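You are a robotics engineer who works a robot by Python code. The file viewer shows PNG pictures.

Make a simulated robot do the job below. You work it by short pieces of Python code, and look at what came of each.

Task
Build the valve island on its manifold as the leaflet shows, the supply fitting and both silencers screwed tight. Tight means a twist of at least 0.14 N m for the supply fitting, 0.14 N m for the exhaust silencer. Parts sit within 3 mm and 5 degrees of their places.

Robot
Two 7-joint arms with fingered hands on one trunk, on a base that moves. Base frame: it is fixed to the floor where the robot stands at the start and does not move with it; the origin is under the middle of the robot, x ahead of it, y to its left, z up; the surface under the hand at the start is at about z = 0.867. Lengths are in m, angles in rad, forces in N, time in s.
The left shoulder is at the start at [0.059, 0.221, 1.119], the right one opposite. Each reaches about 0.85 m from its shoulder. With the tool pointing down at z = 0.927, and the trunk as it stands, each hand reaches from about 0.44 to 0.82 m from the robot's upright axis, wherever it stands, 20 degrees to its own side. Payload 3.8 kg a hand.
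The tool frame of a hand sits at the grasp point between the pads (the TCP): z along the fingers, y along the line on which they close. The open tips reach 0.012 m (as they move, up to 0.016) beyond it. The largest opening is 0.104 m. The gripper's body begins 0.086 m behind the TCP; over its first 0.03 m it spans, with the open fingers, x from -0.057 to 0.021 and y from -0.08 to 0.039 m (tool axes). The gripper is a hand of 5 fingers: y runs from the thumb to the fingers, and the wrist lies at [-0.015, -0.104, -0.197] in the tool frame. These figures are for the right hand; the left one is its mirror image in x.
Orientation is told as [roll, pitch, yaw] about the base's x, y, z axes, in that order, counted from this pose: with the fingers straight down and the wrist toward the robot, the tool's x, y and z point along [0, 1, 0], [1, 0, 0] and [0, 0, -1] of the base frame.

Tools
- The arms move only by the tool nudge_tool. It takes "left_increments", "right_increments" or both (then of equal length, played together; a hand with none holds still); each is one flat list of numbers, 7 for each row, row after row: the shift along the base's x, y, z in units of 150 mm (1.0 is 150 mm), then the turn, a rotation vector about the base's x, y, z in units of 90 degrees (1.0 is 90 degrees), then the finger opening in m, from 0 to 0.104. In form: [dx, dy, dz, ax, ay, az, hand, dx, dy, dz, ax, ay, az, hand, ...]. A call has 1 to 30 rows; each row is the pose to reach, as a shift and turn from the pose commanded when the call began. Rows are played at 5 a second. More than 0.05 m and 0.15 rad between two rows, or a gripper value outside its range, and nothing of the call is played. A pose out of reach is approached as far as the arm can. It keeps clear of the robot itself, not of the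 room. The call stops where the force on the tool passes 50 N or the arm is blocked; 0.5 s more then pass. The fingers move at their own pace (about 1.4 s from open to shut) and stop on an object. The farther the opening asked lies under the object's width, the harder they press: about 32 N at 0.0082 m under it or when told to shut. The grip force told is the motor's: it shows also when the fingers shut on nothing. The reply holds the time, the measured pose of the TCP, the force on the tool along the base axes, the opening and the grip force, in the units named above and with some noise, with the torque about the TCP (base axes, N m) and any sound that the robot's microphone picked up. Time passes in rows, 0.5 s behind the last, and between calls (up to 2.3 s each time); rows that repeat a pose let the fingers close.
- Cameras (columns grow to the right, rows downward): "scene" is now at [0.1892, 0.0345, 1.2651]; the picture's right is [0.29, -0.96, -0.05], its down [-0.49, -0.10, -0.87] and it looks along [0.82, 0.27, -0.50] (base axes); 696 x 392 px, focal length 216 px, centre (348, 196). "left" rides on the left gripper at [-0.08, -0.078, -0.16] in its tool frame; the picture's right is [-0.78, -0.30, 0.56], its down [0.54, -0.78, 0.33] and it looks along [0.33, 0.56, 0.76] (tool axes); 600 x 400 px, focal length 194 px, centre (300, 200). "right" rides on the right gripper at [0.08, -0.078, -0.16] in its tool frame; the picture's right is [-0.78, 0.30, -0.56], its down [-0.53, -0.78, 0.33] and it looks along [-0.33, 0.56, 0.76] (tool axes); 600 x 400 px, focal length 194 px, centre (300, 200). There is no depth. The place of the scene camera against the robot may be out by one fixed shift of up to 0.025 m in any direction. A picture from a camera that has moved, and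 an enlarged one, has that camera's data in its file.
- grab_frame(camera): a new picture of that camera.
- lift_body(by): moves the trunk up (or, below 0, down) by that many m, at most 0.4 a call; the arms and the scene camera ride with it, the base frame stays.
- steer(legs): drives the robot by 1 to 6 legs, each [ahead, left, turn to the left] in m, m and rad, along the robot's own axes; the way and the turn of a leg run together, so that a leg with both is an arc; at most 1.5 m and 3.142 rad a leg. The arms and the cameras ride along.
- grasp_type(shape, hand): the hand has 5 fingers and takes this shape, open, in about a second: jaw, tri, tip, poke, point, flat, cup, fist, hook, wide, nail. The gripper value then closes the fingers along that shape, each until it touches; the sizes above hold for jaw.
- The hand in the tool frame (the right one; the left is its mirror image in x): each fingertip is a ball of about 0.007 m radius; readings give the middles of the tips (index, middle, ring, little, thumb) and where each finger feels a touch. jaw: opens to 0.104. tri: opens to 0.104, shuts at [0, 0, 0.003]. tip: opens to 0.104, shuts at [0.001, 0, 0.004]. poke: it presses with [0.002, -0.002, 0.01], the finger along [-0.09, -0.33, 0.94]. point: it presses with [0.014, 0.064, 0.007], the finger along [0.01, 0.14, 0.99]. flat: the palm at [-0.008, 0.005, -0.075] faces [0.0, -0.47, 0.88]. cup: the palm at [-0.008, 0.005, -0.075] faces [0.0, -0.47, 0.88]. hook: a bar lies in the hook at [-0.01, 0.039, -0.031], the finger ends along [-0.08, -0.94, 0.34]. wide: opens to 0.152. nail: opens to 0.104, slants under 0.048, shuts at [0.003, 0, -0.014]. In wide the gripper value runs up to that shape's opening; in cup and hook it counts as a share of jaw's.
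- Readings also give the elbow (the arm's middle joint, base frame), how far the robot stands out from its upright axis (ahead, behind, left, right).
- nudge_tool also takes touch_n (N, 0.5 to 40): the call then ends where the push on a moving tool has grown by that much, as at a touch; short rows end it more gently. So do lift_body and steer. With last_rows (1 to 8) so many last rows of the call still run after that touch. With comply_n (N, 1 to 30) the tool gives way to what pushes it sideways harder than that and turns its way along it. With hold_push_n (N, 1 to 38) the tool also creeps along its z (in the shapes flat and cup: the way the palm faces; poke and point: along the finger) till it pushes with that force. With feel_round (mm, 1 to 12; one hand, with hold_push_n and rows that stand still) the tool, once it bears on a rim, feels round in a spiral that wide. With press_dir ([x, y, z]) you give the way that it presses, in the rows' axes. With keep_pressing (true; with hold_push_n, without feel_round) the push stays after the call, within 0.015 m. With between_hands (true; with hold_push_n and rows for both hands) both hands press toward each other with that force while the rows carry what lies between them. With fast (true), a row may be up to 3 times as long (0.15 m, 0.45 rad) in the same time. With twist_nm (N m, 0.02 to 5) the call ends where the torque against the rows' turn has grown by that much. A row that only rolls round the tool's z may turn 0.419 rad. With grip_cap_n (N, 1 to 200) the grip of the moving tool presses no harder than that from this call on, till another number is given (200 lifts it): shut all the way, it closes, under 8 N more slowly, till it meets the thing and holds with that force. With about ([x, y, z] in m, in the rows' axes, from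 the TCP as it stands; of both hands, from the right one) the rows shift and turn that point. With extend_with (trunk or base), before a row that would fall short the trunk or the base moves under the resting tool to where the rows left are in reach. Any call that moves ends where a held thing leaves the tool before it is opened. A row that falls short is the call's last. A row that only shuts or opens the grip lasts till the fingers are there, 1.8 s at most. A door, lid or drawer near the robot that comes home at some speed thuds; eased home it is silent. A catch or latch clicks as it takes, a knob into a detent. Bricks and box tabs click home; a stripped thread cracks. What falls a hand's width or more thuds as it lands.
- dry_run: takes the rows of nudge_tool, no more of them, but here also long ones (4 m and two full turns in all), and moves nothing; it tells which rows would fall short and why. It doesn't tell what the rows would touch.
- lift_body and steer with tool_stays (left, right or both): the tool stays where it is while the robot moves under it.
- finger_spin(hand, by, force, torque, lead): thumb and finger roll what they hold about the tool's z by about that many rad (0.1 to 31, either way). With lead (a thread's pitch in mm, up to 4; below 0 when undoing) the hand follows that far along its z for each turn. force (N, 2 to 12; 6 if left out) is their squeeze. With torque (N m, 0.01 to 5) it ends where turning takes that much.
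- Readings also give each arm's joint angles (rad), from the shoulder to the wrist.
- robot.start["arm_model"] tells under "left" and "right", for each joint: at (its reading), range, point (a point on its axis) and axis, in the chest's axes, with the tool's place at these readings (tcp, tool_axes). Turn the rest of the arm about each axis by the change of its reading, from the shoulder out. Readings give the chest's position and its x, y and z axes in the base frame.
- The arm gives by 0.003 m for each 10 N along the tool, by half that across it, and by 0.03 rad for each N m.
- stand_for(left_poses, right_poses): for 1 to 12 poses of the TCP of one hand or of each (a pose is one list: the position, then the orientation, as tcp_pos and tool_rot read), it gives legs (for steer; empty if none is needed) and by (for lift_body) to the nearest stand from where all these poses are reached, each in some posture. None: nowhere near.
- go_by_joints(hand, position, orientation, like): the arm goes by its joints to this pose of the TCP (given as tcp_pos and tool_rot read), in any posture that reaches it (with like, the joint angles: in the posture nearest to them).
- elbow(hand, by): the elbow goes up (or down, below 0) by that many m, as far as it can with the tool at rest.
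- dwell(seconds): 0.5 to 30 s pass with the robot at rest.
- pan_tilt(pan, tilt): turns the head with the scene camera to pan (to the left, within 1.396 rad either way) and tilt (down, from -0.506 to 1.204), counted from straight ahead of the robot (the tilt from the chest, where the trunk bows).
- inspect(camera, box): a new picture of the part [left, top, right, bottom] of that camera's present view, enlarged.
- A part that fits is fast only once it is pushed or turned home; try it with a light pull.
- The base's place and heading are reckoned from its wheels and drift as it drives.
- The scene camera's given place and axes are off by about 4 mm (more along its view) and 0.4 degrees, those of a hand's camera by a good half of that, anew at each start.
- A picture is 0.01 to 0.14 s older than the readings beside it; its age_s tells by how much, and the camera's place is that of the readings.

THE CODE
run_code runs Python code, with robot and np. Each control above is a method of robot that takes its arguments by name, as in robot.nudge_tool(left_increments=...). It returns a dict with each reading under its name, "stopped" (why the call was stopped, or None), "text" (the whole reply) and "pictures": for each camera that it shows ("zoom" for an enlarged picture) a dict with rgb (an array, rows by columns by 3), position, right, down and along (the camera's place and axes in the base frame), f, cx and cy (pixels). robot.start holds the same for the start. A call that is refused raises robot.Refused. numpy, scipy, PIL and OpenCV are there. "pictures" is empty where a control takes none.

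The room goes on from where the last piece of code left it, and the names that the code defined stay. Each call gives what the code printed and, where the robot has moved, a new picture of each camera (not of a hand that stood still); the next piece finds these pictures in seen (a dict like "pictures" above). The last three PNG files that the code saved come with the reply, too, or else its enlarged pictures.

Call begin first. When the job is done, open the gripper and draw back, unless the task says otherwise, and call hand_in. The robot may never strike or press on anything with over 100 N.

Request:
begin()

```text
The code runs in /workdir/runs/start0.
time_s: 0.0
left_tcp_pos: [0.371, 0.3426, 1.1182]
left_tool_rot: [0.0, -0.001, 0.001]
left_wrist_force: [-0.1, -0.6, 0.1]
left_wrist_torque: [-0.01, 0.0, -0.01]
left_finger_gap: 0.1036
left_gripper_force: 0.0
left_shape: jaw
left_fingertips: [[-0.0057, 0.0583, 0.0026], [0.0112, 0.0589, 0.0042], [0.0283, 0.0603, 0.0004], [0.0427, 0.0575, -0.0197], [0.0, -0.0598, 0.002]]
left_joint angles: [0.246, 1.398, 0.738, 2.272, 1.562, -1.785, 0.593]
left_elbow: [0.0844, 0.5114, 1.0913]
right_tcp_pos: [0.6193, -0.0041, 1.1475]
right_tool_rot: [0.001, 0.002, 0.001]
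right_wrist_force: [-1.0, -0.8, 0.7]
right_wrist_torque: [0.03, 0.01, -0.05]
right_finger_gap: 0.1037
right_gripper_force: 0.0
right_shape: jaw
right_fingertips: [[0.0058, 0.058, 0.0027], [-0.0112, 0.0593, 0.004], [-0.0279, 0.059, -0.0004], [-0.0431, 0.0577, -0.0188], [0.0002, -0.0587, 0.0021]]
right_joint angles: [1.981, 0.22, -1.218, 1.201, -2.035, 1.651, -2.251]
right_elbow: [0.3411, -0.2574, 1.1997]
trunk travel left (down, up): [-0.2, 0.256]
robot x, y, heading: [-0.0033, -0.0007, 0.002]
stands out: [0.694, 0.316, 0.583, 0.335]
chest position: [0.0197, -0.0001, 1.125]
chest axes: [[0.9851, 0.0, -0.1722], [0.0, 1.0, -0.0001], [0.1722, 0.0001, 0.9851]]
head pan, tilt: [0.297, 0.354]
at 0 s; pictures: scene, right, left
```

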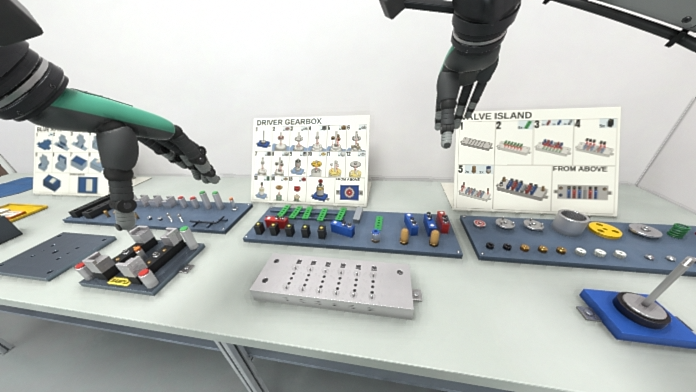

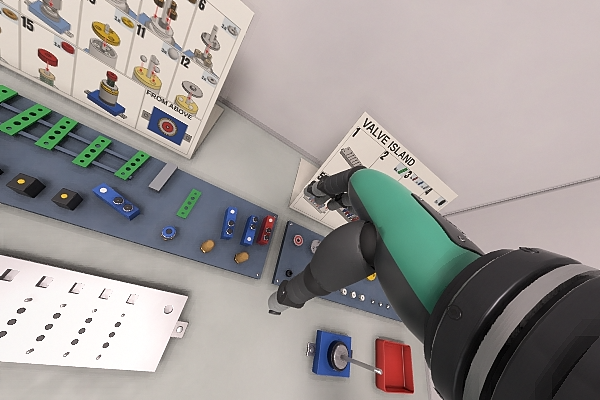

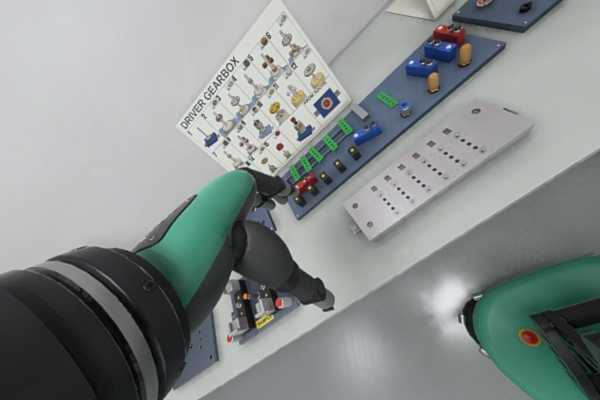

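```python
from PIL import Image
import os
def save(rgb,name): Image.fromarray(np.asarray(rgb).astype(np.uint8)).save(name)
r=robot.inspect(camera="scene",box=[445,100,630,220]); print(r['text']); save(r['pictures']['zoom']['rgb'],'a.png')
r=robot.inspect(camera="scene",box=[235,195,470,330]); save(r['pictures']['zoom']['rgb'],'b.png')
print(r['pictures']['zoom']['rgb'].shape, {k:v for k,v in r['pictures']['zoom'].items() if k!='rgb'})
print(robot.start.keys()); print(robot.start['arm_model'])
```

```text
3.27 times; it has an f, cx and cy of its own
(392, 696, 3) {'position': array([0.1892, 0.0345, 1.2651]), 'right': array([ 0.2877, -0.9564, -0.0502]), 'down': array([-0.4884, -0.1015, -0.8667]), 'along': array([ 0.8238,  0.2739, -0.4963]), 'f': 625.7, 'cx': 334.9, 'cy': 2.9, 'age_s': 0.038}
dict_keys(['stopped', 'text', 'time_s', 'left_tcp_pos', 'left_tool_rot', 'left_wrist_force', 'left_wrist_torque', 'left_finger_gap', 'left_gripper_force', 'left_shape', 'left_fingertips', 'left_joint angles', 'left_elbow', 'right_tcp_pos', 'right_tool_rot', 'right_wrist_force', 'right_wrist_torque', 'right_finger_gap', 'right_gripper_force', 'right_shape', 'right_fingertips', 'right_joint angles', 'right_elbow', 'trunk travel left (down, up)', 'robot x, y, heading', 'stands out', 'chest position', 'chest axes', 'head pan, tilt', 'pictures', 'arm_model'])
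{'left': {'at': [0.24557, 1.39853, 0.73862, 2.27155, 1.56155, -1.78512, 0.59359], 'range': [[-1.15192, 2.96706], [-0.40143, 2.56563], [-2.56563, 2.56563], [0.03491, 2.51327], [-2.86234, 2.86234], [-2.00713, 2.00713], [-3.00197, 3.00197]], 'point': [[0.0397, 0.152, 0.0002], [0.0397, 0.221, 0.0002], [0.0433, 0.3073, -0.0143], [0.0683, 0.5121, -0.0239], [0.1216, 0.4791, 0.0653], [0.2103, 0.3571, 0.2296], [0.2505, 0.3571, 0.192]], 'axis': [[0.0, -1.0, -0.0001], [0.9699, 0.0, 0.2434], [-0.0417, -0.9852, 0.1661], [0.8304, -0.1266, -0.5426], [-0.3978, 0.5471, -0.7365], [-0.3825, -0.8285, -0.4089], [-0.7303, -0.0001, 0.6831]], 'slides': [False, False, False, False, False, False, False], 'tcp': [0.3471, 0.3422, 0.0533], 'tool_axes': [[0.0005, 1.0, 0.0006], [0.9851, -0.0006, 0.1721], [0.1721, 0.0005, -0.9851]]}, 'right': {'at': [1.98077, 0.21991, -1.21789, 1.20044, -2.03505, 1.65073, -2.25147], 'range': [[-1.15192, 2.96706], [-0.40143, 2.56563], [-2.56563, 2.56563], [0.03491, 2.51327], [-2.86234, 2.86234], [-2.00713, 2.00713], [-3.00197, 3.00197]], 'point': [[0.0397, -0.1522, 0.0002], [0.0397, -0.2212, 0.0002], [0.1181, -0.2403, 0.0343], [0.3025, -0.2579, 0.1256], [0.3655, -0.1924, 0.1859], [0.4481, -0.0196, 0.3002], [0.4883, -0.0196, 0.2626]], 'axis': [[0.0, -1.0, -0.0001], [0.3988, 0.0001, -0.917], [0.895, -0.2182, 0.3892], [-0.4434, -0.3374, 0.8304], [0.3704, 0.7747, 0.5125], [-0.5314, 0.6293, -0.5671], [0.7299, 0.0002, -0.6836]], 'slides': [False, False, False, False, False, False, False], 'tcp': [0.5848, -0.0045, 0.1238], 'tool_axes': [[-0.0002, 1.0, 0.0001], [0.9852, 0.0001, 0.1715], [0.1715, 0.0002, -0.9852]]}}
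at 0 s; pictures: a.png, b.png
```

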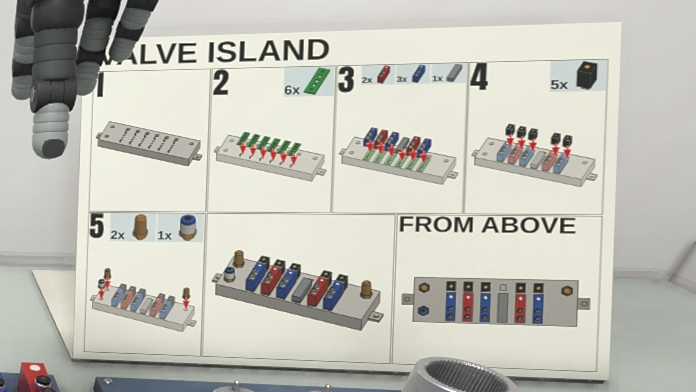

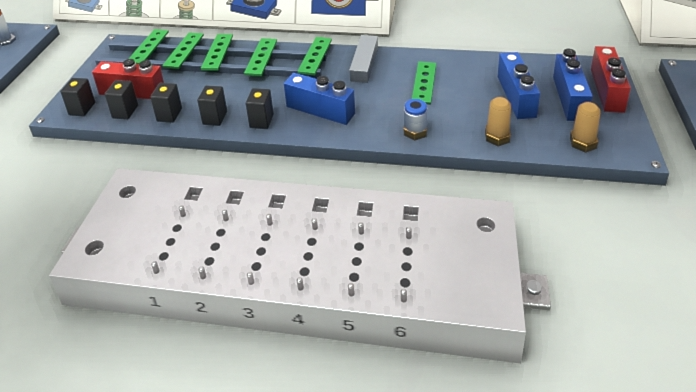

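```python
def zoom(cam,box,name):
    r=robot.inspect(camera=cam,box=list(box)); p=r['pictures']['zoom']; save(p['rgb'],name); return p
p=zoom('scene',[495,165,625,210],'a.png')
p=zoom('scene',[490,115,625,165],'b.png')
p=zoom('scene',[450,160,555,210],'c.png')
```

```text
at 0 s; pictures: a.png, b.png, c.png
```

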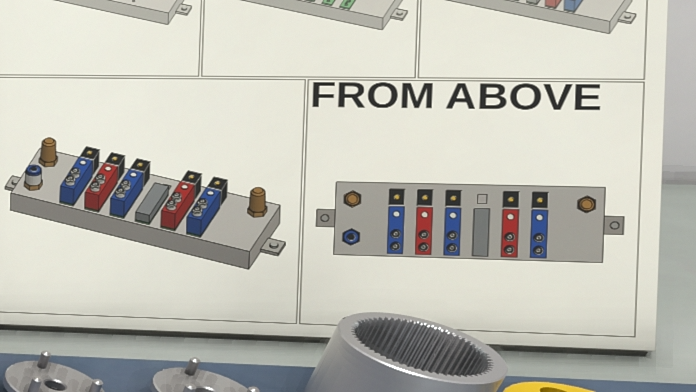

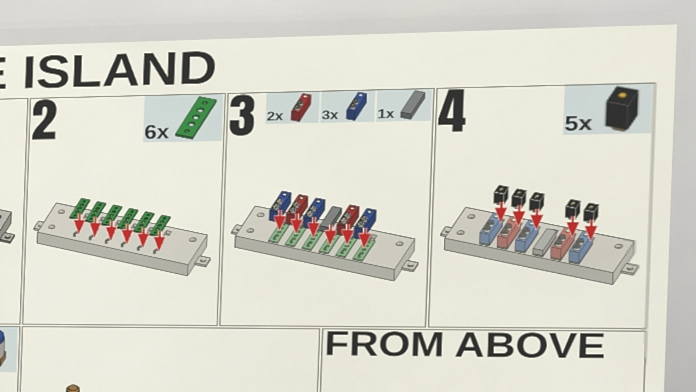

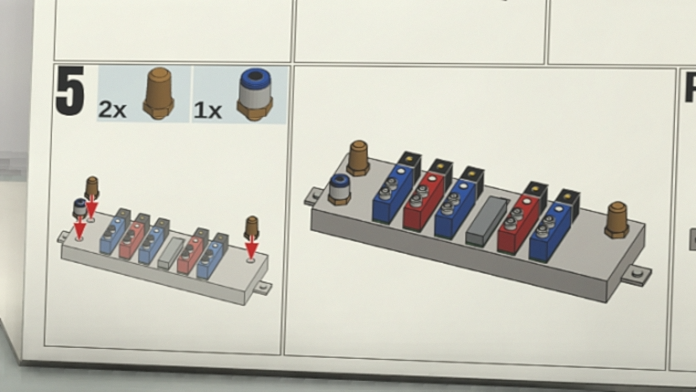

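```python
S={}
S['a']=zoom('scene',[245,200,361,265],'a.png')
S['b']=zoom('scene',[345,200,461,265],'b.png')
S['c']=zoom('scene',[245,245,361,310],'c.png')
```

```text
at 0 s; pictures: a.png, b.png, c.png
```

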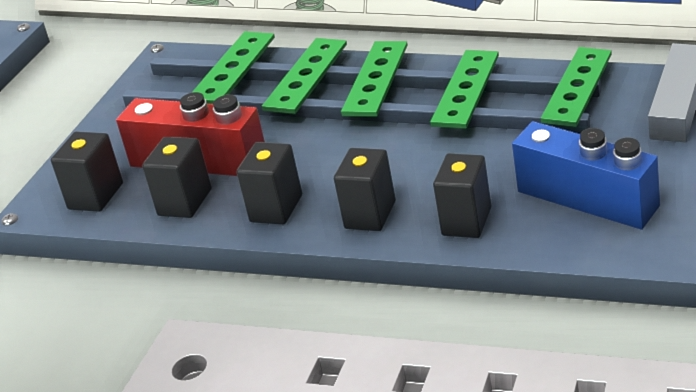

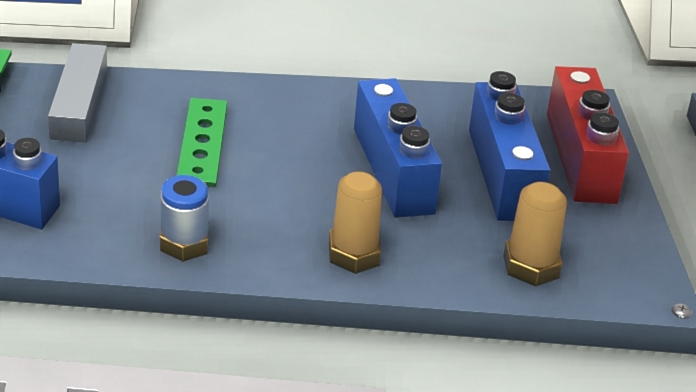

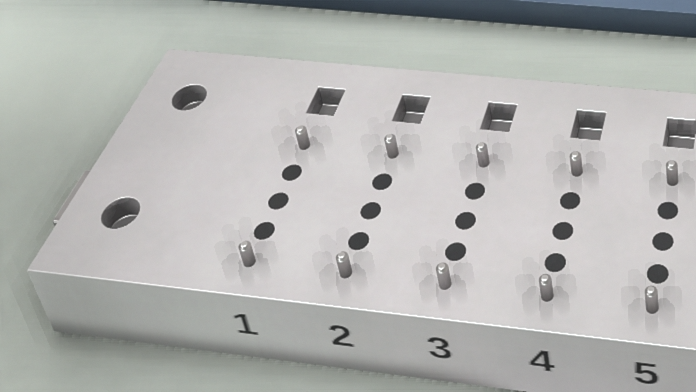

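```python
S['d']=zoom('right',[0,80,150,230],'a.png')
S['e']=zoom('right',[130,150,290,290],'b.png')
S['f']=zoom('right',[0,245,195,375],'c.png')
```

```text
at 0 s; pictures: a.png, b.png, c.png
```

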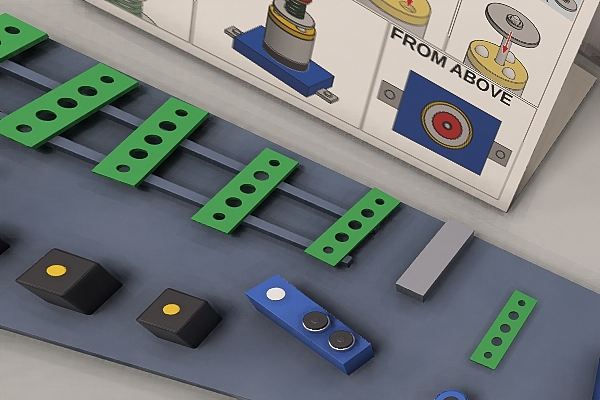

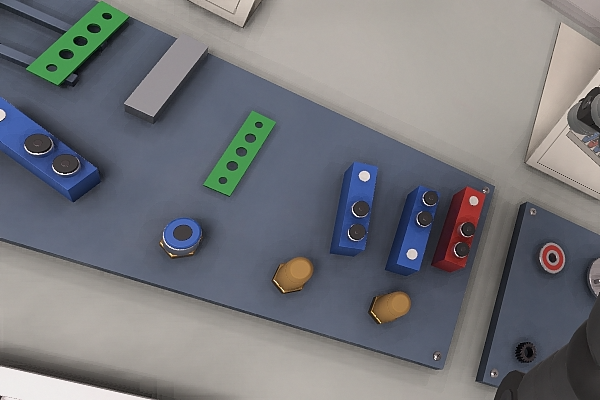

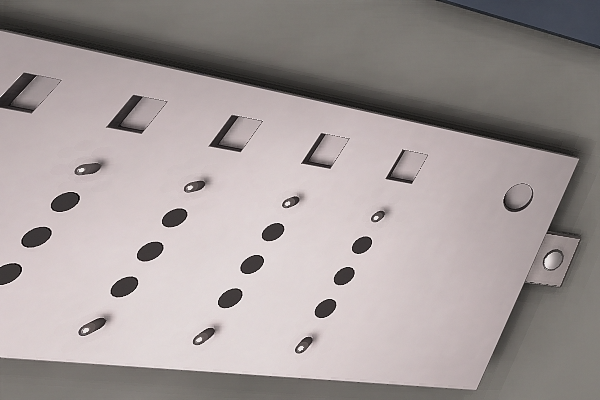

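```python
from scipy.spatial.transform import Rotation as Rot
import cv2, pickle
np.set_printoptions(precision=4,suppress=True,linewidth=160)
def ray(p,u,v):
    d=np.array(p['along'])+np.array(p['right'])*(u-p['cx'])/p['f']+np.array(p['down'])*(v-p['cy'])/p['f']
    return np.array(p['position']),d/np.linalg.norm(d)
def onz(p,u,v,z):
    o,d=ray(p,u,v); return o+d*(z-o[2])/d[2]
def proj(p,X):
    q=np.array(X)-np.array(p['position']); w=q@np.array(p['along'])
    return np.stack([p['cx']+p['f']*(q@np.array(p['right']))/w, p['cy']+p['f']*(q@np.array(p['down']))/w],-1)
def tri(obs):
    A=np.zeros((3,3));b=np.zeros(3);rs=[]
    for p,u,v in obs:
        o,d=ray(p,u,v);M=np.eye(3)-np.outer(d,d);A+=M;b+=M@o;rs.append((o,M))
    X=np.linalg.solve(A,b); return X,np.array([np.linalg.norm(M@(X-o)) for o,M in rs])
S['g']=zoom('left',[340,90,540,245],'a.png')
S['h']=zoom('left',[360,10,510,130],'b.png')
S['i']=zoom('left',[275,100,405,225],'c.png')
print(tri([(S['c'],675,130),(S['f'],326,150)]))
print('blue dot',tri([(S['b'],383,89),(S['e'],364,176)]))
print('blue dot2',tri([(S['b'],523,153),(S['e'],412,254)]))
print('red dot',tri([(S['b'],580,77),(S['e'],473,201)]))
print('flat gasket',tri([(S['b'],203,138),(S['e'],241,151)]))
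print('coil5',tri([(S['a'],458,167),(S['d'],171,309)]))
print('gasket5',tri([(S['a'],577,85),(S['d'],356,224)]))
print('man',tri([(S['c'],662,241),(S['f'],252,264)]))
```

```text
(array([0.5083, 0.1283, 0.8963]), array([0.0001, 0.0001]))
blue dot (array([0.7037, 0.0353, 0.9152]), array([0.0037, 0.0037]))
blue dot2 (array([ 0.6715, -0.0239,  0.9121]), array([0.0048, 0.0048]))
red dot (array([ 0.7324, -0.0495,  0.9143]), array([0.0055, 0.0055]))
flat gasket (array([0.6857, 0.1138, 0.8876]), array([0.0025, 0.0025]))
coil5 (array([0.5988, 0.2494, 0.9119]), array([0.0008, 0.0008]))
gasket5 (array([0.6968, 0.2286, 0.8932]), array([0.0001, 0.0001]))
man (array([0.4634, 0.1221, 0.8936]), array([0.001, 0.001]))
at 0 s; pictures: a.png, b.png, c.png
```

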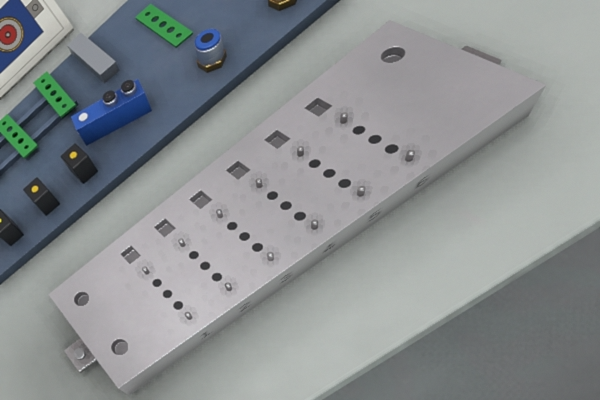

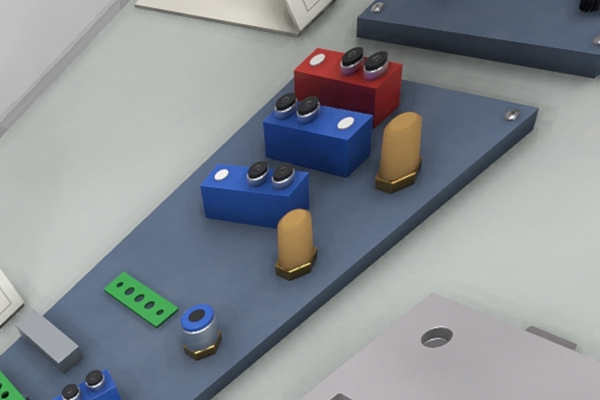

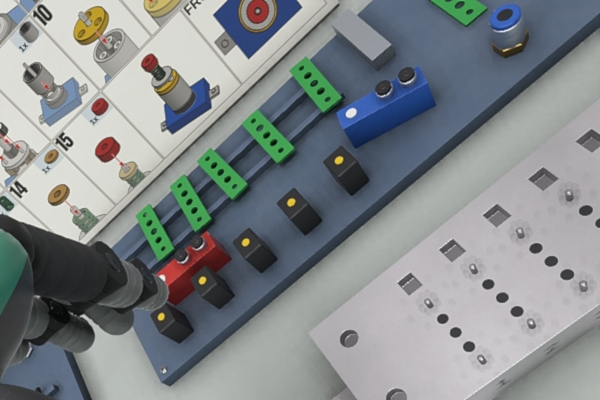

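```python
print('sock6',tri([(S['g'],318,106),(S['f'],408,166)]))
print('sock5',tri([(S['g'],277,139),(S['f'],326,150)]))
print('mid6',tri([(S['g'],375,139),(S['f'],344,276)]))
print('mid5',tri([(S['g'],329.5,173),(S['f'],252,264)]))
print('mid4',tri([(S['g'],286,205.5),(S['f'],150,251.5)]))
print('mid3',tri([(S['g'],244.5,236.5),(S['f'],36,237)]))
print('exhR',tri([(S['g'],393,54),(S['f'],518,197)]))
print('blue dot',tri([(S['h'],222,174),(S['e'],364,176)]))
print('blue dot2',tri([(S['h'],346,123),(S['e'],412,254)]))
print('red dot',tri([(S['h'],317,60),(S['e'],473,201)]))
print('flat gasket',tri([(S['h'],141,299),(S['e'],241,151)]))
print('screw',tri([(S['h'],511,115),(S['e'],437,356)]))
print('coil5',tri([(S['i'],339,160),(S['d'],171,309)]))
print('gasket5',tri([(S['i'],316,84),(S['d'],356,224)]))
def ortho(p,z,x0,x1,y0,y1,res=0.0005):
    # image: up = +x, right = -y
    xs=np.arange(x1,x0,-res); ys=np.arange(y1,y0,-res)
    X,Y=np.meshgrid(xs,ys,indexing='ij'); P=np.stack([X,Y,np.full_like(X,z)],-1)
    uv=proj(p,P).astype(np.float32)
    return cv2.remap(np.asarray(p['rgb']),uv[...,0],uv[...,1],cv2.INTER_CUBIC)
save(ortho(robot.start['pictures']['scene'],0.89,0.35,0.85,-0.15,0.55,0.0007),'a.png')
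```

```text
sock6 (array([0.5137, 0.0983, 0.8894]), array([0.0029, 0.0029]))
sock5 (array([0.5092, 0.1315, 0.8886]), array([0.0026, 0.0026]))
mid6 (array([0.4684, 0.0926, 0.8899]), array([0.0028, 0.0028]))
mid5 (array([0.4641, 0.1255, 0.8897]), array([0.0026, 0.0026]))
mid4 (array([0.4596, 0.1585, 0.8895]), array([0.0025, 0.0025]))
mid3 (array([0.4552, 0.1915, 0.8892]), array([0.0024, 0.0024]))
exhR (array([0.5163, 0.0458, 0.8902]), array([0.0028, 0.0028]))
blue dot (array([0.7119, 0.0397, 0.8986]), array([0.0029, 0.0029]))
blue dot2 (array([ 0.677 , -0.0195,  0.899 ]), array([0.0032, 0.0032]))
red dot (array([ 0.7408, -0.0456,  0.899 ]), array([0.0035, 0.0035]))
flat gasket (array([0.6929, 0.1195, 0.8694]), array([0.0019, 0.0019]))
screw (array([ 0.625 , -0.0786,  0.8732]), array([0.0037, 0.0037]))
coil5 (array([0.6018, 0.2555, 0.9001]), array([0.002, 0.002]))
gasket5 (array([0.704 , 0.236 , 0.8761]), array([0.0012, 0.0012]))
at 0 s; pictures: a.png
```

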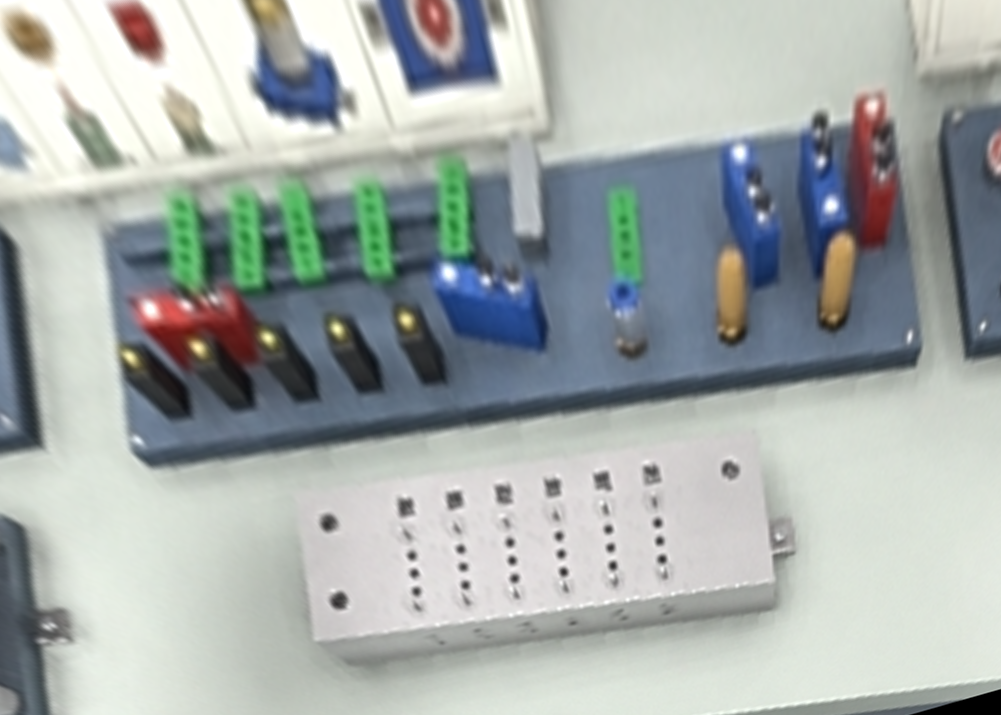

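```python
L=[]
for i in range(5):
    r=robot.dwell(seconds=0.5); L.append(r['right_tcp_pos']+r['right_tool_rot']+r['right_wrist_force'] if isinstance(r['right_tcp_pos'],list) else np.r_[r['right_tcp_pos'],r['right_tool_rot'],r['right_wrist_force']])
    p=robot.grab_frame(camera='right')['pictures']['right']; print(L[-1],p['position'],p['along'])
print(r['text'])
r=robot.grasp_type(shape='nail',hand='right'); print(r['text'])
r=robot.grasp_type(shape='tip',hand='left'); print(r['left_fingertips'])
```

```text
[0.6193, -0.0042, 1.1476, 0.001, 0.001, 0.001, 0.1, 0.1, -0.1] [0.5407 0.0771 1.3063] [ 0.555  -0.3338 -0.762 ]
[0.6193, -0.0041, 1.1475, 0.001, 0.002, 0.001, -0.6, -0.2, 0.2] [0.5406 0.0772 1.3063] [ 0.555  -0.3337 -0.762 ]
[0.6192, -0.0041, 1.1475, 0.001, 0.002, 0.001, 0.5, 0.5, 0.2] [0.5406 0.0772 1.3063] [ 0.555  -0.3337 -0.762 ]
[0.6192, -0.0041, 1.1475, 0.001, 0.002, 0.001, 0.5, 0.3, -0.3] [0.5406 0.0772 1.3063] [ 0.555  -0.3337 -0.762 ]
[0.6192, -0.0041, 1.1475, 0.001, 0.002, 0.001, 0.4, 0.7, 0.0] [0.5406 0.0772 1.3063] [ 0.555  -0.3337 -0.762 ]
time_s: 2.5
left_tcp_pos: [0.371, 0.3426, 1.1182]
left_tool_rot: [0.0, -0.001, 0.001]
left_wrist_force: [0.3, -0.4, -0.3]
left_mean force: [-0.06, 0.41, 0.08]
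left_wrist_torque: [-0.02, -0.04, 0.0]
left_finger_gap: 0.1036
left_gripper_force: 0.1
left_shape: jaw
left_fingertips: [[-0.0057, 0.0583, 0.0026], [0.0112, 0.0589, 0.0042], [0.0283, 0.0603, 0.0004], [0.0427, 0.0575, -0.0197], [0.0, -0.0598, 0.002]]
left_joint angles: [0.246, 1.398, 0.738, 2.271, 1.562, -1.785, 0.593]
left_elbow: [0.0844, 0.5114, 1.0913]
right_tcp_pos: [0.6192, -0.0041, 1.1475]
right_tool_rot: [0.001, 0.002, 0.001]
right_wrist_force: [0.4, 0.7, 0.0]
right_mean force: [-0.06, 0.07, -0.12]
right_wrist_torque: [0.0, 0.01, 0.02]
right_finger_gap: 0.1037
right_gripper_force: 0.1
right_shape: jaw
right_fingertips: [[0.0058, 0.058, 0.0027], [-0.0112, 0.0593, 0.004], [-0.0279, 0.059, -0.0004], [-0.0431, 0.0577, -0.0188], [0.0002, -0.0587, 0.0021]]
right_joint angles: [1.981, 0.22, -1.218, 1.201, -2.035, 1.651, -2.251]
right_elbow: [0.3411, -0.2574, 1.1997]
trunk travel left (down, up): [-0.2, 0.256]
robot x, y, heading: [-0.0033, -0.0007, 0.002]
stands out: [0.694, 0.316, 0.583, 0.335]
chest position: [0.0197, -0.0001, 1.125]
chest axes: [[0.9851, 0.0, -0.1721], [0.0, 1.0, -0.0001], [0.1721, 0.0001, 0.9851]]
head pan, tilt: [0.297, 0.354]
time_s: 3.5
left_tcp_pos: [0.371, 0.3426, 1.1182]
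left_tool_rot: [0.0, -0.001, 0.001]
left_wrist_force: [-1.0, 0.8, -0.9]
left_wrist_torque: [-0.02, 0.02, -0.02]
left_finger_gap: 0.1036
left_gripper_force: 0.2
left_shape: jaw
left_fingertips: [[-0.0057, 0.0583, 0.0026], [0.0112, 0.0589, 0.0042], [0.0283, 0.0603, 0.0004], [0.0427, 0.0575, -0.0197], [0.0, -0.0598, 0.002]]
left_joint angles: [0.246, 1.398, 0.738, 2.271, 1.562, -1.785, 0.593]
left_elbow: [0.0844, 0.5114, 1.0913]
right_tcp_pos: [0.6192, -0.0041, 1.1476]
right_tool_rot: [0.001, 0.001, 0.001]
right_wrist_force: [-0.1, 0.3, 0.0]
right_wrist_torque: [-0.02, -0.02, -0.01]
right_finger_gap: 0.0976
right_gripper_force: 0.1
right_shape: nail
right_fingertips: [[0.0009, 0.0581, 0.002], [-0.0088, -0.0038, -0.046], [-0.0251, -0.0072, -0.0534], [-0.0367, -0.01, -0.0546], [0.0002, -0.0587, 0.0021]]
right_joint angles: [1.981, 0.22, -1.218, 1.201, -2.035, 1.651, -2.251]
right_elbow: [0.3411, -0.2574, 1.1997]
trunk travel left (down, up): [-0.2, 0.256]
robot x, y, heading: [-0.0033, -0.0007, 0.002]
stands out: [0.685, 0.316, 0.583, 0.335]
chest position: [0.0197, -0.0001, 1.125]
chest axes: [[0.9851, 0.0, -0.1721], [0.0, 1.0, -0.0001], [0.1721, 0.0001, 0.9851]]
head pan, tilt: [0.297, 0.354]
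[[-0.0009, 0.0574, 0.0016], [0.009, -0.0031, -0.045], [0.0259, -0.0072, -0.0502], [0.0359, -0.0086, -0.0554], [0.0, -0.0598, 0.002]]
at 4 s; pictures: scene, right, left
```

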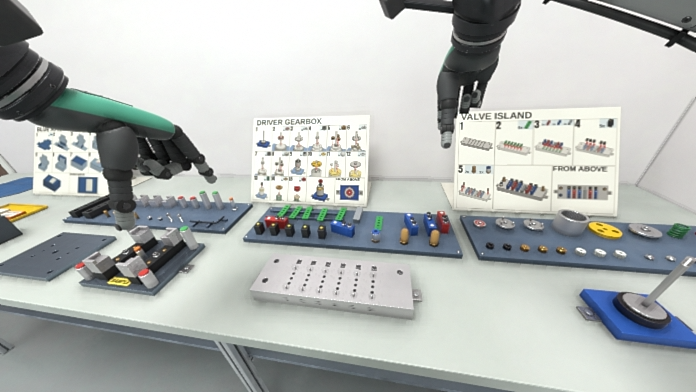

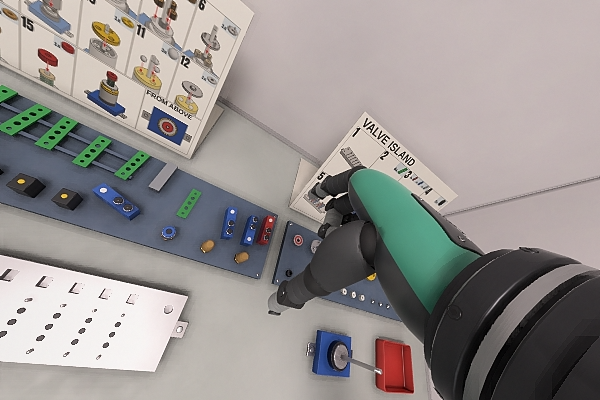

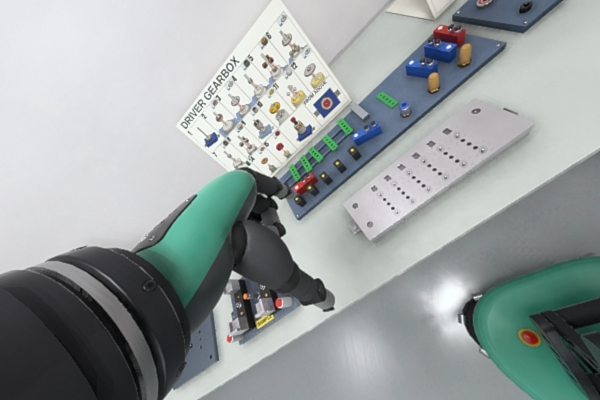

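```python
R0=np.array([[0,1,0],[1,0,0],[0,0,-1.]]).T
def Rtool(rpy): return Rot.from_euler('xyz',rpy).as_matrix()@R0
def rpy_of(R): return Rot.from_matrix(R@R0.T).as_euler('xyz')
D=np.deg2rad
last={'r':r}
def upd(r):
    if 'right_tcp_pos' in r: last['r']=r
    return r
def pose(h):
    r=last['r']; return np.array(r[h+'_tcp_pos']),Rtool(r[h+'_tool_rot'])
GAP={'left':0.104,'right':0.104}
def mkrows(h,p1,R1,g=None,step=0.04,astep=0.13,n=None,p0=None,Rs=None):
    pc,Rc=pose(h)
    if p0 is not None: pc=p0
    if Rs is not None: Rc=Rs
    dp=np.array(p1)-pc; rv=Rot.from_matrix(R1@Rc.T).as_rotvec()
    if n is None: n=int(max(1,np.ceil(np.linalg.norm(dp)/step),np.ceil(np.linalg.norm(rv)/astep)))
    g=GAP[h] if g is None else g
    return [list(dp*(i/n)/0.15)+list(rv*(i/n)/(np.pi/2))+[g] for i in range(1,n+1)]
def flat(rows): return [float(x) for r in rows for x in r]
def dry(h,p1,R1):
    rows=mkrows(h,p1,R1,step=0.08,astep=0.25)
    return robot.dry_run(**{h+'_increments':flat(rows)})['text']
for h,pts,yaws in [('right',[(0.47,0.09,0.90),(0.445,0.26,0.90),(0.69,0.12,0.88),(0.68,0.37,0.88),(0.72,-0.05,0.9)],[8,98]),('left',[(0.47,0.09,0.90),(0.445,0.26,0.90),(0.69,0.12,0.88),(0.68,0.37,0.88),(0.72,-0.05,0.9)],[8,-82])]:
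    for p_ in pts:
        for y in yaws:
            print(h,p_,y,dry(h,p_,Rtool([0,0,D(y)])))
```

```text
right (0.47, 0.09, 0.9) 8 every row is in reach
right fingertips at the last pose, as now bent (base frame): [[0.526, 0.098, 0.898], [0.466, 0.08, 0.947], [0.465, 0.064, 0.955], [0.465, 0.053, 0.962], [0.409, 0.081, 0.898]]
right (0.47, 0.09, 0.9) 98 right hand would fall short: row 5, 6, 7 (row 5: joint 7 at its end (1 is at the shoulder); short by 0.032 m and 0.175 rad; another posture of the arm reaches the last pose; with extend_with the robot looks for a place from which the rows are in reach)
right fingertips at the last pose, as now bent (base frame): [[0.46, 0.147, 0.898], [0.478, 0.087, 0.947], [0.494, 0.086, 0.955], [0.505, 0.087, 0.962], [0.477, 0.03, 0.898]]
right (0.445, 0.26, 0.9) 8 every row is in reach
right fingertips at the last pose, as now bent (base frame): [[0.501, 0.268, 0.898], [0.441, 0.25, 0.947], [0.44, 0.234, 0.955], [0.44, 0.223, 0.962], [0.384, 0.251, 0.898]]
right (0.445, 0.26, 0.9) 98 right hand would fall short: row 5, 6, 7 (row 5: joint 7 at its end (1 is at the shoulder); short by 0.011 m and 0.052 rad; another posture of the arm reaches the last pose; with extend_with the robot looks for a place from which the rows are in reach)
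right fingertips at the last pose, as now bent (base frame): [[0.435, 0.317, 0.898], [0.453, 0.257, 0.947], [0.469, 0.256, 0.955], [0.48, 0.257, 0.962], [0.452, 0.2, 0.898]]
right (0.69, 0.12, 0.88) 8 every row is in reach
right fingertips at the last pose, as now bent (base frame): [[0.746, 0.128, 0.878], [0.686, 0.11, 0.927], [0.685, 0.094, 0.935], [0.685, 0.083, 0.942], [0.629, 0.111, 0.878]]
right (0.69, 0.12, 0.88) 98 right hand would fall short: row 4, 5, 6, 7 (row 4: joint 7 at its end (1 is at the shoulder); short by 0.043 m and 0.244 rad; no clear posture reaches the last pose from here; it does with the base 0.1 m ahead and 0.0 to the left and the trunk moved by -0.15; with extend_with the robot looks for a place from which the rows are in reach)
right fingertips at the last pose, as now bent (base frame): [[0.68, 0.177, 0.878], [0.698, 0.117, 0.927], [0.714, 0.116, 0.935], [0.725, 0.117, 0.942], [0.697, 0.06, 0.878]]
right (0.68, 0.37, 0.88) 8 right hand would fall short: row 3, 4, 5, 6 (row 3: joint 2 at its end (1 is at the shoulder); short by 0.008 m and 0.0 rad; no clear posture reaches the last pose from here; it does with the base 0.141 m ahead and 0.141 to the left; with extend_with the robot looks for a place from which the rows are in reach)
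right fingertips at the last pose, as now bent (base frame): [[0.736, 0.378, 0.878], [0.676, 0.36, 0.927], [0.675, 0.344, 0.935], [0.675, 0.333, 0.942], [0.619, 0.361, 0.878]]
right (0.68, 0.37, 0.88) 98 right hand would fall short: row 4, 5, 6, 7 (row 4: joint 7 at its end (1 is at the shoulder); short by 0.067 m and 0.244 rad; no clear posture reaches the last pose from here; it does with the base 0.141 m ahead and 0.141 to the left and the trunk moved by -0.15; with extend_with the robot looks for a place from which the rows are in reach)
right fingertips at the last pose, as now bent (base frame): [[0.67, 0.427, 0.878], [0.688, 0.367, 0.927], [0.704, 0.366, 0.935], [0.715, 0.367, 0.942], [0.687, 0.31, 0.878]]
right (0.72, -0.05, 0.9) 8 every row is in reach
right fingertips at the last pose, as now bent (base frame): [[0.776, -0.042, 0.898], [0.716, -0.06, 0.947], [0.715, -0.076, 0.955], [0.715, -0.087, 0.962], [0.659, -0.059, 0.898]]
right (0.72, -0.05, 0.9) 98 right hand would fall short: row 3, 4, 5, 6, 7 (row 3: joint 7 at its end (1 is at the shoulder); short by 0.012 m and 0.07 rad; no clear posture reaches the last pose from here; it does with the base 0.1 m ahead and 0.0 to the left and the trunk moved by -0.15; with extend_with the robot looks for a place from which the rows are in reach)
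right fingertips at the last pose, as now bent (base frame): [[0.71, 0.007, 0.898], [0.728, -0.053, 0.947], [0.744, -0.054, 0.955], [0.755, -0.053, 0.962], [0.727, -0.11, 0.898]]
left (0.47, 0.09, 0.9) 8 every row is in reach
left fingertips at the last pose, as now bent (base frame): [[0.528, 0.098, 0.898], [0.465, 0.098, 0.948], [0.46, 0.113, 0.956], [0.458, 0.124, 0.963], [0.411, 0.081, 0.899]]
left (0.47, 0.09, 0.9) -82 every row is in reach
left fingertips at the last pose, as now bent (base frame): [[0.478, 0.032, 0.898], [0.479, 0.095, 0.948], [0.494, 0.1, 0.956], [0.505, 0.102, 0.963], [0.462, 0.149, 0.899]]
left (0.445, 0.26, 0.9) 8 every row is in reach
left fingertips at the last pose, as now bent (base frame): [[0.503, 0.268, 0.898], [0.44, 0.268, 0.948], [0.435, 0.283, 0.956], [0.433, 0.294, 0.963], [0.386, 0.251, 0.899]]
left (0.445, 0.26, 0.9) -82 every row is in reach
left fingertips at the last pose, as now bent (base frame): [[0.453, 0.202, 0.898], [0.454, 0.265, 0.948], [0.469, 0.27, 0.956], [0.48, 0.272, 0.963], [0.437, 0.319, 0.899]]
left (0.69, 0.12, 0.88) 8 every row is in reach
left fingertips at the last pose, as now bent (base frame): [[0.748, 0.128, 0.878], [0.685, 0.128, 0.928], [0.68, 0.143, 0.936], [0.678, 0.154, 0.943], [0.631, 0.111, 0.879]]
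left (0.69, 0.12, 0.88) -82 left hand would fall short: row 6 (row 6: the arm is stretched; short by 0.01 m and 0.035 rad; the last pose is in reach with the trunk moved by -0.05 m; with extend_with the robot looks for a place from which the rows are in reach)
left fingertips at the last pose, as now bent (base frame): [[0.698, 0.062, 0.878], [0.699, 0.125, 0.928], [0.714, 0.13, 0.936], [0.725, 0.132, 0.943], [0.682, 0.179, 0.879]]
left (0.68, 0.37, 0.88) 8 every row is in reach
left fingertips at the last pose, as now bent (base frame): [[0.738, 0.378, 0.878], [0.675, 0.378, 0.928], [0.67, 0.393, 0.936], [0.668, 0.404, 0.943], [0.621, 0.361, 0.879]]
left (0.68, 0.37, 0.88) -82 left hand would fall short: row 6 (row 6: joint 1, 5 at its end (1 is at the shoulder); short by 0.056 m and 0.209 rad; the last pose is in reach with the trunk moved by -0.2 m; with extend_with the robot looks for a place from which the rows are in reach)
left fingertips at the last pose, as now bent (base frame): [[0.688, 0.312, 0.878], [0.689, 0.375, 0.928], [0.704, 0.38, 0.936], [0.715, 0.382, 0.943], [0.672, 0.429, 0.879]]
left (0.72, -0.05, 0.9) 8 left hand would fall short: row 6, 7, 8 (row 6: joint 1, 2 at its end (1 is at the shoulder); short by 0.047 m and 0.0 rad; another posture of the arm reaches the last pose; with extend_with the robot looks for a place from which the rows are in reach)
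left fingertips at the last pose, as now bent (base frame): [[0.778, -0.042, 0.898], [0.715, -0.042, 0.948], [0.71, -0.027, 0.956], [0.708, -0.016, 0.963], [0.661, -0.059, 0.899]]
left (0.72, -0.05, 0.9) -82 left hand would fall short: row 8 (row 8: the arm is stretched; short by 0.058 m and 0.14 rad; no clear posture reaches the last pose from here; it does with the base 0.2 m ahead and 0.0 to the left; with extend_with the robot looks for a place from which the rows are in reach)
left fingertips at the last pose, as now bent (base frame): [[0.728, -0.108, 0.898], [0.729, -0.045, 0.948], [0.744, -0.04, 0.956], [0.755, -0.038, 0.963], [0.712, 0.009, 0.899]]
at 7 s; pictures: scene
```

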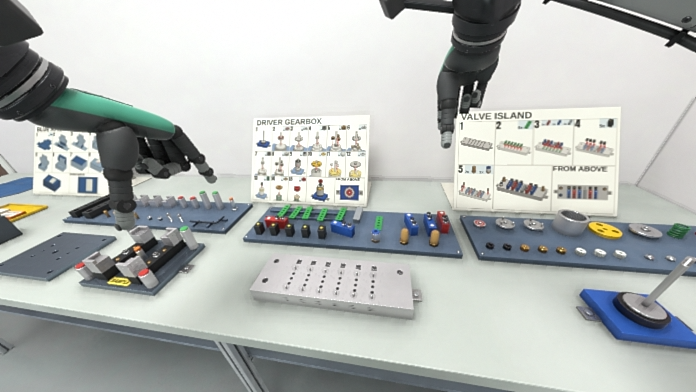

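```python
def P(x,y,z,yaw): return [x,y,z,0,0,float(D(yaw))]
Lg=[P(.47,.09,.90,-82),P(.445,.26,.90,-82),P(.69,.12,.875,-82),P(.68,.39,.88,-82),P(.69,.12,.98,-82),P(.68,.39,.98,-82),P(.445,.26,1.0,-82)]
print(robot.stand_for(left_poses=Lg)['text'])
Rg=[P(.47,.09,.90,98),P(.445,.26,.90,98),P(.69,.12,.875,98),P(.68,.39,.88,98),P(.69,.12,.98,98),P(.68,.39,.98,98),P(.445,.26,1.0,98)]
print(robot.stand_for(right_poses=Rg)['text'])
AM=robot.start['arm_model']
def fk(h,q):
    m=AM[h]; R=np.eye(3); t=np.zeros(3); pts=[];axs=[]
    for i in range(7):
        a=np.array(m['axis'][i]);a=a/np.linalg.norm(a);c=np.array(m['point'][i])
        pts.append(R@c+t);axs.append(R@a)
        Ri=Rot.from_rotvec(a*(q[i]-m['at'][i])).as_matrix()
        t=t+R@(c-Ri@c); R=R@Ri
    return R@np.array(m['tcp'])+t, R@np.array(m['tool_axes']).T, np.array(pts),np.array(axs)
def chest(r=None):
    r=r or last['r']; return np.array(r['chest position']),np.array(r['chest axes']).T
c,C=chest()
for h in ['left','right']:
    p_,R_,pts,_=fk(h,last['r'][h+'_joint angles']); print(c+C@p_,rpy_of(C@R_),c+C@pts[3], c+C@pts[5])
```

```text
legs: [[0.075, 0.075, 0.0], [0.0, 0.0, -0.262]]
by: -0.1
legs: [[0.075, 0.225, 0.0], [0.0, 0.0, 0.524]]
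by: 0.0
[0.3707 0.3419 1.1176] [ 0.0003  0.0003 -0.0018] [0.0829 0.512  1.0895] [0.2664 0.357  1.3148]
[ 0.617  -0.0045  1.1464] [-0.      0.0004  0.0001] [ 0.3393 -0.258   1.1968] [ 0.5126 -0.0196  1.3437]
at 9 s; pictures: scene
```

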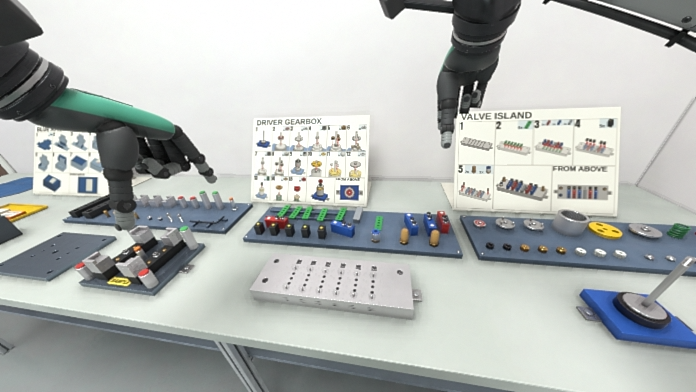

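```python
p=seen['scene']
for uv in [(100,308),(348,352),(560,387)]: print(onz(p,*uv,0.86))
r=upd(robot.pan_tilt(pan=0.3,tilt=1.1)); print(r['text'][-300:])
```

```text
[0.2981 0.6368 0.86  ]
[0.3587 0.1068 0.86  ]
[ 0.397  -0.1989  0.86  ]
.2574, 1.1997]
trunk travel left (down, up): [-0.2, 0.256]
robot x, y, heading: [-0.0033, -0.0007, 0.002]
stands out: [0.685, 0.316, 0.583, 0.335]
chest position: [0.0197, -0.0001, 1.125]
chest axes: [[0.9851, 0.0, -0.1721], [0.0, 1.0, -0.0001], [0.1721, 0.0001, 0.9851]]
head pan, tilt: [0.3, 1.098]
at 13 s; pictures: scene
```

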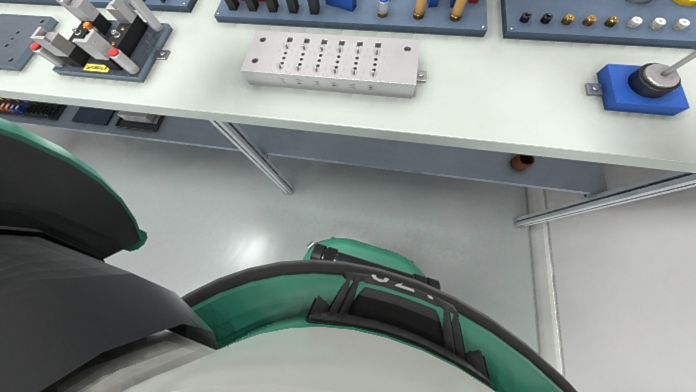

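```python
p=seen['scene']
print('leg foot',onz(p,290,192,0),'leg foot2',onz(p,517,222,0),'base front',onz(p,335,238,0.25),onz(p,335,238,0.1))
for uv in [(10,96),(348,131),(690,171)]: print(onz(p,*uv,0.86))
def ik(h,pc,Rc,q0,it=60,margin=0.03):
    rg=np.array(AM[h]['range']); lo=rg[:,0]+margin; hi=rg[:,1]-margin; q=np.clip(np.array(q0,float),lo,hi)
    for k in range(it):
        p_,R_,pts,axs=fk(h,q)
        e=np.r_[pc-p_,0.3*Rot.from_matrix(Rc@R_.T).as_rotvec()]
        if np.linalg.norm(e)<5e-4: return q,True
        J=np.vstack([np.cross(axs,p_-pts).T,0.3*axs.T])
        free=np.ones(7,bool)
        for _ in range(3):
            Jf=J*free; dq=Jf.T@np.linalg.solve(Jf@Jf.T+1e-4*np.eye(6),e)
            bad=((q<=lo+1e-6)&(dq<0))|((q>=hi-1e-6)&(dq>0))
            if not bad.any(): break
            free&=~bad
        s=np.abs(dq).max(); dq*=min(1,0.4/max(s,1e-9)); q=np.clip(q+dq,lo,hi)
    return q,False
r=upd(robot.pan_tilt(pan=0.3,tilt=0.55))
```

```text
leg foot [0.4106 0.5313 0.    ] leg foot2 [ 0.5935 -0.7312  0.    ] base front [0.2103 0.1546 0.25  ] [0.222  0.1756 0.1   ]
[0.2487 0.8321 0.86  ]
[0.3526 0.1062 0.86  ]
[ 0.4218 -0.4356  0.86  ]
at 16 s; pictures: scene
```

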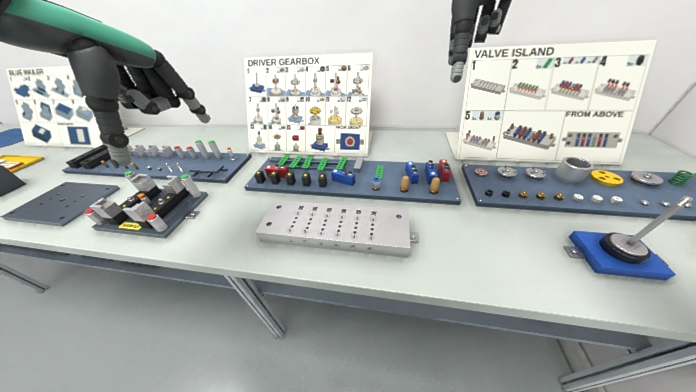

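```python
def reachmap(h,yaw,z,c,C,q0,xs=np.arange(0.75,0.29,-0.05),ys=np.arange(0.5,-0.31,-0.05),margin=0.08):
    Rc=C.T@Rtool([0,0,D(yaw)])
    print(h,'yaw',yaw,'z',z,'  y:',' '.join('%3d'%round(y*100) for y in ys))
    for x in xs:
        s=''
        for y in ys:
            q,ok=ik(h,C.T@(np.array([x,y,z])-c),Rc,q0,it=40,margin=margin)
            s+='   o' if ok else '   .'
        print('   x=%.2f            '%x,s)
c,C=chest()
qL=last['r']['left_joint angles']
for yaw in [0,-90]:
    reachmap('left',yaw,0.89,c,C,qL)
reachmap('left',-90,1.0,c,C,qL)
```

```text
left yaw 0 z 0.89   y:  50  45  40  35  30  25  20  15  10   5   0  -5 -10 -15 -20 -25 -30
   x=0.75                .   .   .   .   .   .   .   .   .   .   .   .   .   .   .   .   .
   x=0.70                .   o   o   o   o   .   .   .   .   .   .   .   .   .   .   .   .
   x=0.65                o   o   o   o   o   o   o   .   .   .   .   .   .   .   .   .   .
   x=0.60                o   o   o   o   o   o   o   o   .   .   .   .   .   .   .   .   .
   x=0.55                o   o   o   o   o   o   o   o   o   .   .   .   .   .   .   .   .
   x=0.50                o   o   o   o   o   o   o   o   o   .   .   .   .   .   .   .   .
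   x=0.45                o   o   o   o   o   o   o   o   o   .   .   .   .   .   .   .   .
   x=0.40                o   o   o   o   .   .   .   .   .   o   .   .   .   .   .   .   .
   x=0.35                o   o   .   .   .   .   .   .   .   .   .   .   .   .   .   .   .
   x=0.30                o   o   .   .   .   .   .   .   .   .   .   .   .   .   .   .   .
left yaw -90 z 0.89   y:  50  45  40  35  30  25  20  15  10   5   0  -5 -10 -15 -20 -25 -30
   x=0.75                .   .   .   .   .   .   .   .   .   .   .   .   .   .   .   .   .
   x=0.70                .   .   .   .   .   .   .   .   .   .   .   .   .   .   .   .   .
   x=0.65                .   .   .   .   .   .   .   .   .   .   .   .   .   .   .   .   .
   x=0.60                .   .   .   .   .   .   .   .   .   .   .   .   .   .   .   .   .
   x=0.55                .   o   o   o   o   o   o   o   .   .   .   .   .   .   .   .   .
   x=0.50                o   o   o   o   o   o   o   o   o   o   .   .   .   .   .   .   .
   x=0.45                o   o   o   o   o   o   o   o   o   o   .   .   .   .   .   .   .
   x=0.40                o   o   o   o   o   o   o   o   o   o   o   .   .   .   .   .   .
   x=0.35                o   o   o   o   o   o   o   o   o   o   o   .   .   .   .   .   .
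   x=0.30                o   o   o   o   o   o   .   .   .   .   o   .   .   .   .   .   .
left yaw -90 z 1.0   y:  50  45  40  35  30  25  20  15  10   5   0  -5 -10 -15 -20 -25 -30
   x=0.75                .   .   .   .   .   .   .   .   .   .   .   .   .   .   .   .   .
   x=0.70                .   .   .   .   .   .   .   .   .   .   .   .   .   .   .   .   .
   x=0.65                .   .   .   .   .   .   .   .   .   .   .   .   .   .   .   .   .
   x=0.60                .   .   .   o   o   o   o   .   .   .   .   .   .   .   .   .   .
   x=0.55                .   o   o   o   o   o   o   o   o   .   .   .   .   .   .   .   .
   x=0.50                o   o   o   o   o   o   o   o   o   o   .   .   .   .   .   .   .
   x=0.45                o   o   o   o   o   o   o   o   o   o   o   .   .   .   .   .   .
   x=0.40                o   o   o   o   o   o   o   o   o   o   o   .   .   .   .   .   .
   x=0.35                o   o   o   o   o   o   o   o   o   o   o   o   .   .   .   .   .
   x=0.30                .   o   o   o   o   o   o   .   .   o   o   o   .   .   .   .   .
at 16 s; pictures: none, as the robot has not moved
```

```python
rng=np.random.default_rng(0)
def sols(h,pos,R,c,C,n=30,margin=0.05):
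    rg=np.array(AM[h]['range']); out=[]
    for i in range(n):
        q,ok=ik(h,C.T@(np.array(pos)-c),C.T@R,rng.uniform(rg[:,0],rg[:,1]),it=60,margin=margin)
        if ok: out.append(q)
    return out
for pos,yaw in [((0.64,0.2,0.88),-90),((0.40,0.1,0.9),-90),((0.62,0.1,0.89),0),((0.40,0.1,0.9),0)]:
    print(pos,yaw)
    for q in sorted(sols('left',pos,Rtool([0,0,D(yaw)]),c,C,n=20),key=lambda q:(q[5]>0,q[2])):
        print('   ',np.round(q,2),np.round(c+C@fk('left',q)[2][3],2))
```

```text
(0.64, 0.2, 0.88) -90
    [ 1.64  0.5  -1.47  0.69  2.11 -1.43 -1.44] [0.33 0.34 1.09]
    [ 1.45  0.44 -0.92  0.7   1.64 -1.58 -1.4 ] [0.33 0.32 1.06]
    [ 1.32  0.27 -0.34  0.7   1.09 -1.76 -1.43] [0.33 0.29 1.03]
    [ 1.95 -0.1   2.43  0.7  -1.78 -1.53 -2.04] [0.35 0.21 1.16]
    [ 1.97 -0.08  2.5   0.69 -1.86 -1.51 -2.04] [0.35 0.22 1.16]
    [ 1.97 -0.08  2.51  0.69 -1.87 -1.5  -2.04] [0.35 0.22 1.16]
    [ 1.97  0.37 -2.49  0.69 -0.08  1.27  1.45] [0.34 0.31 1.16]
    [ 1.33  0.3  -0.4   0.7  -1.99  1.74  1.72] [0.33 0.3  1.03]
    [ 1.82 -0.2   1.97  0.69  1.8   1.68  1.1 ] [0.35 0.19 1.13]
(0.4, 0.1, 0.9) -90
    [ 2.43  0.91 -2.41  2.12  2.36 -0.67 -0.95] [0.22 0.44 1.22]
    [-0.65  2.28  0.65  2.12  2.46 -0.64 -1.02] [0.22 0.43 1.24]
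    [ 2.3   0.99 -2.25  2.12 -0.92  0.75  2.29] [0.22 0.45 1.2 ]
    [ 2.27  1.   -2.22  2.12 -0.94  0.76  2.3 ] [0.22 0.45 1.19]
    [ 0.59  0.37 -0.23  2.12 -1.93  1.92  2.46] [0.2  0.32 0.88]
    [-0.79  2.18  0.83  2.12 -0.87  0.72  2.26] [0.22 0.45 1.21]
    [-0.87  2.14  0.92  2.12 -0.94  0.76  2.3 ] [0.22 0.45 1.19]
(0.62, 0.1, 0.89) 0
    [ 2.19  0.48 -2.25  1.63  1.28 -0.83  1.32] [0.31 0.34 1.22]
    [ 2.15  0.51 -2.19  1.63  1.24 -0.87  1.3 ] [0.31 0.34 1.21]
    [ 2.06  0.56 -2.06  1.63  1.18 -0.95  1.27] [0.31 0.35 1.19]
    [ 1.66  0.64 -1.55  1.63  0.94 -1.21  1.1 ] [0.31 0.37 1.1 ]
    [ 1.26  0.54 -1.03  1.63  0.66 -1.43  0.88] [0.3  0.35 1.01]
    [ 0.77 -0.35 -0.    1.63 -0.35 -1.58 -0.01] [0.24 0.12 0.91]
    [ 2.36  0.32 -2.51  1.63 -1.69  0.63 -1.76] [0.3  0.3  1.26]
    [ 2.31  0.38 -2.42  1.63 -1.76  0.7  -1.78] [0.31 0.31 1.25]
(0.4, 0.1, 0.9) 0
at 16 s; pictures: none, as the robot has not moved
```

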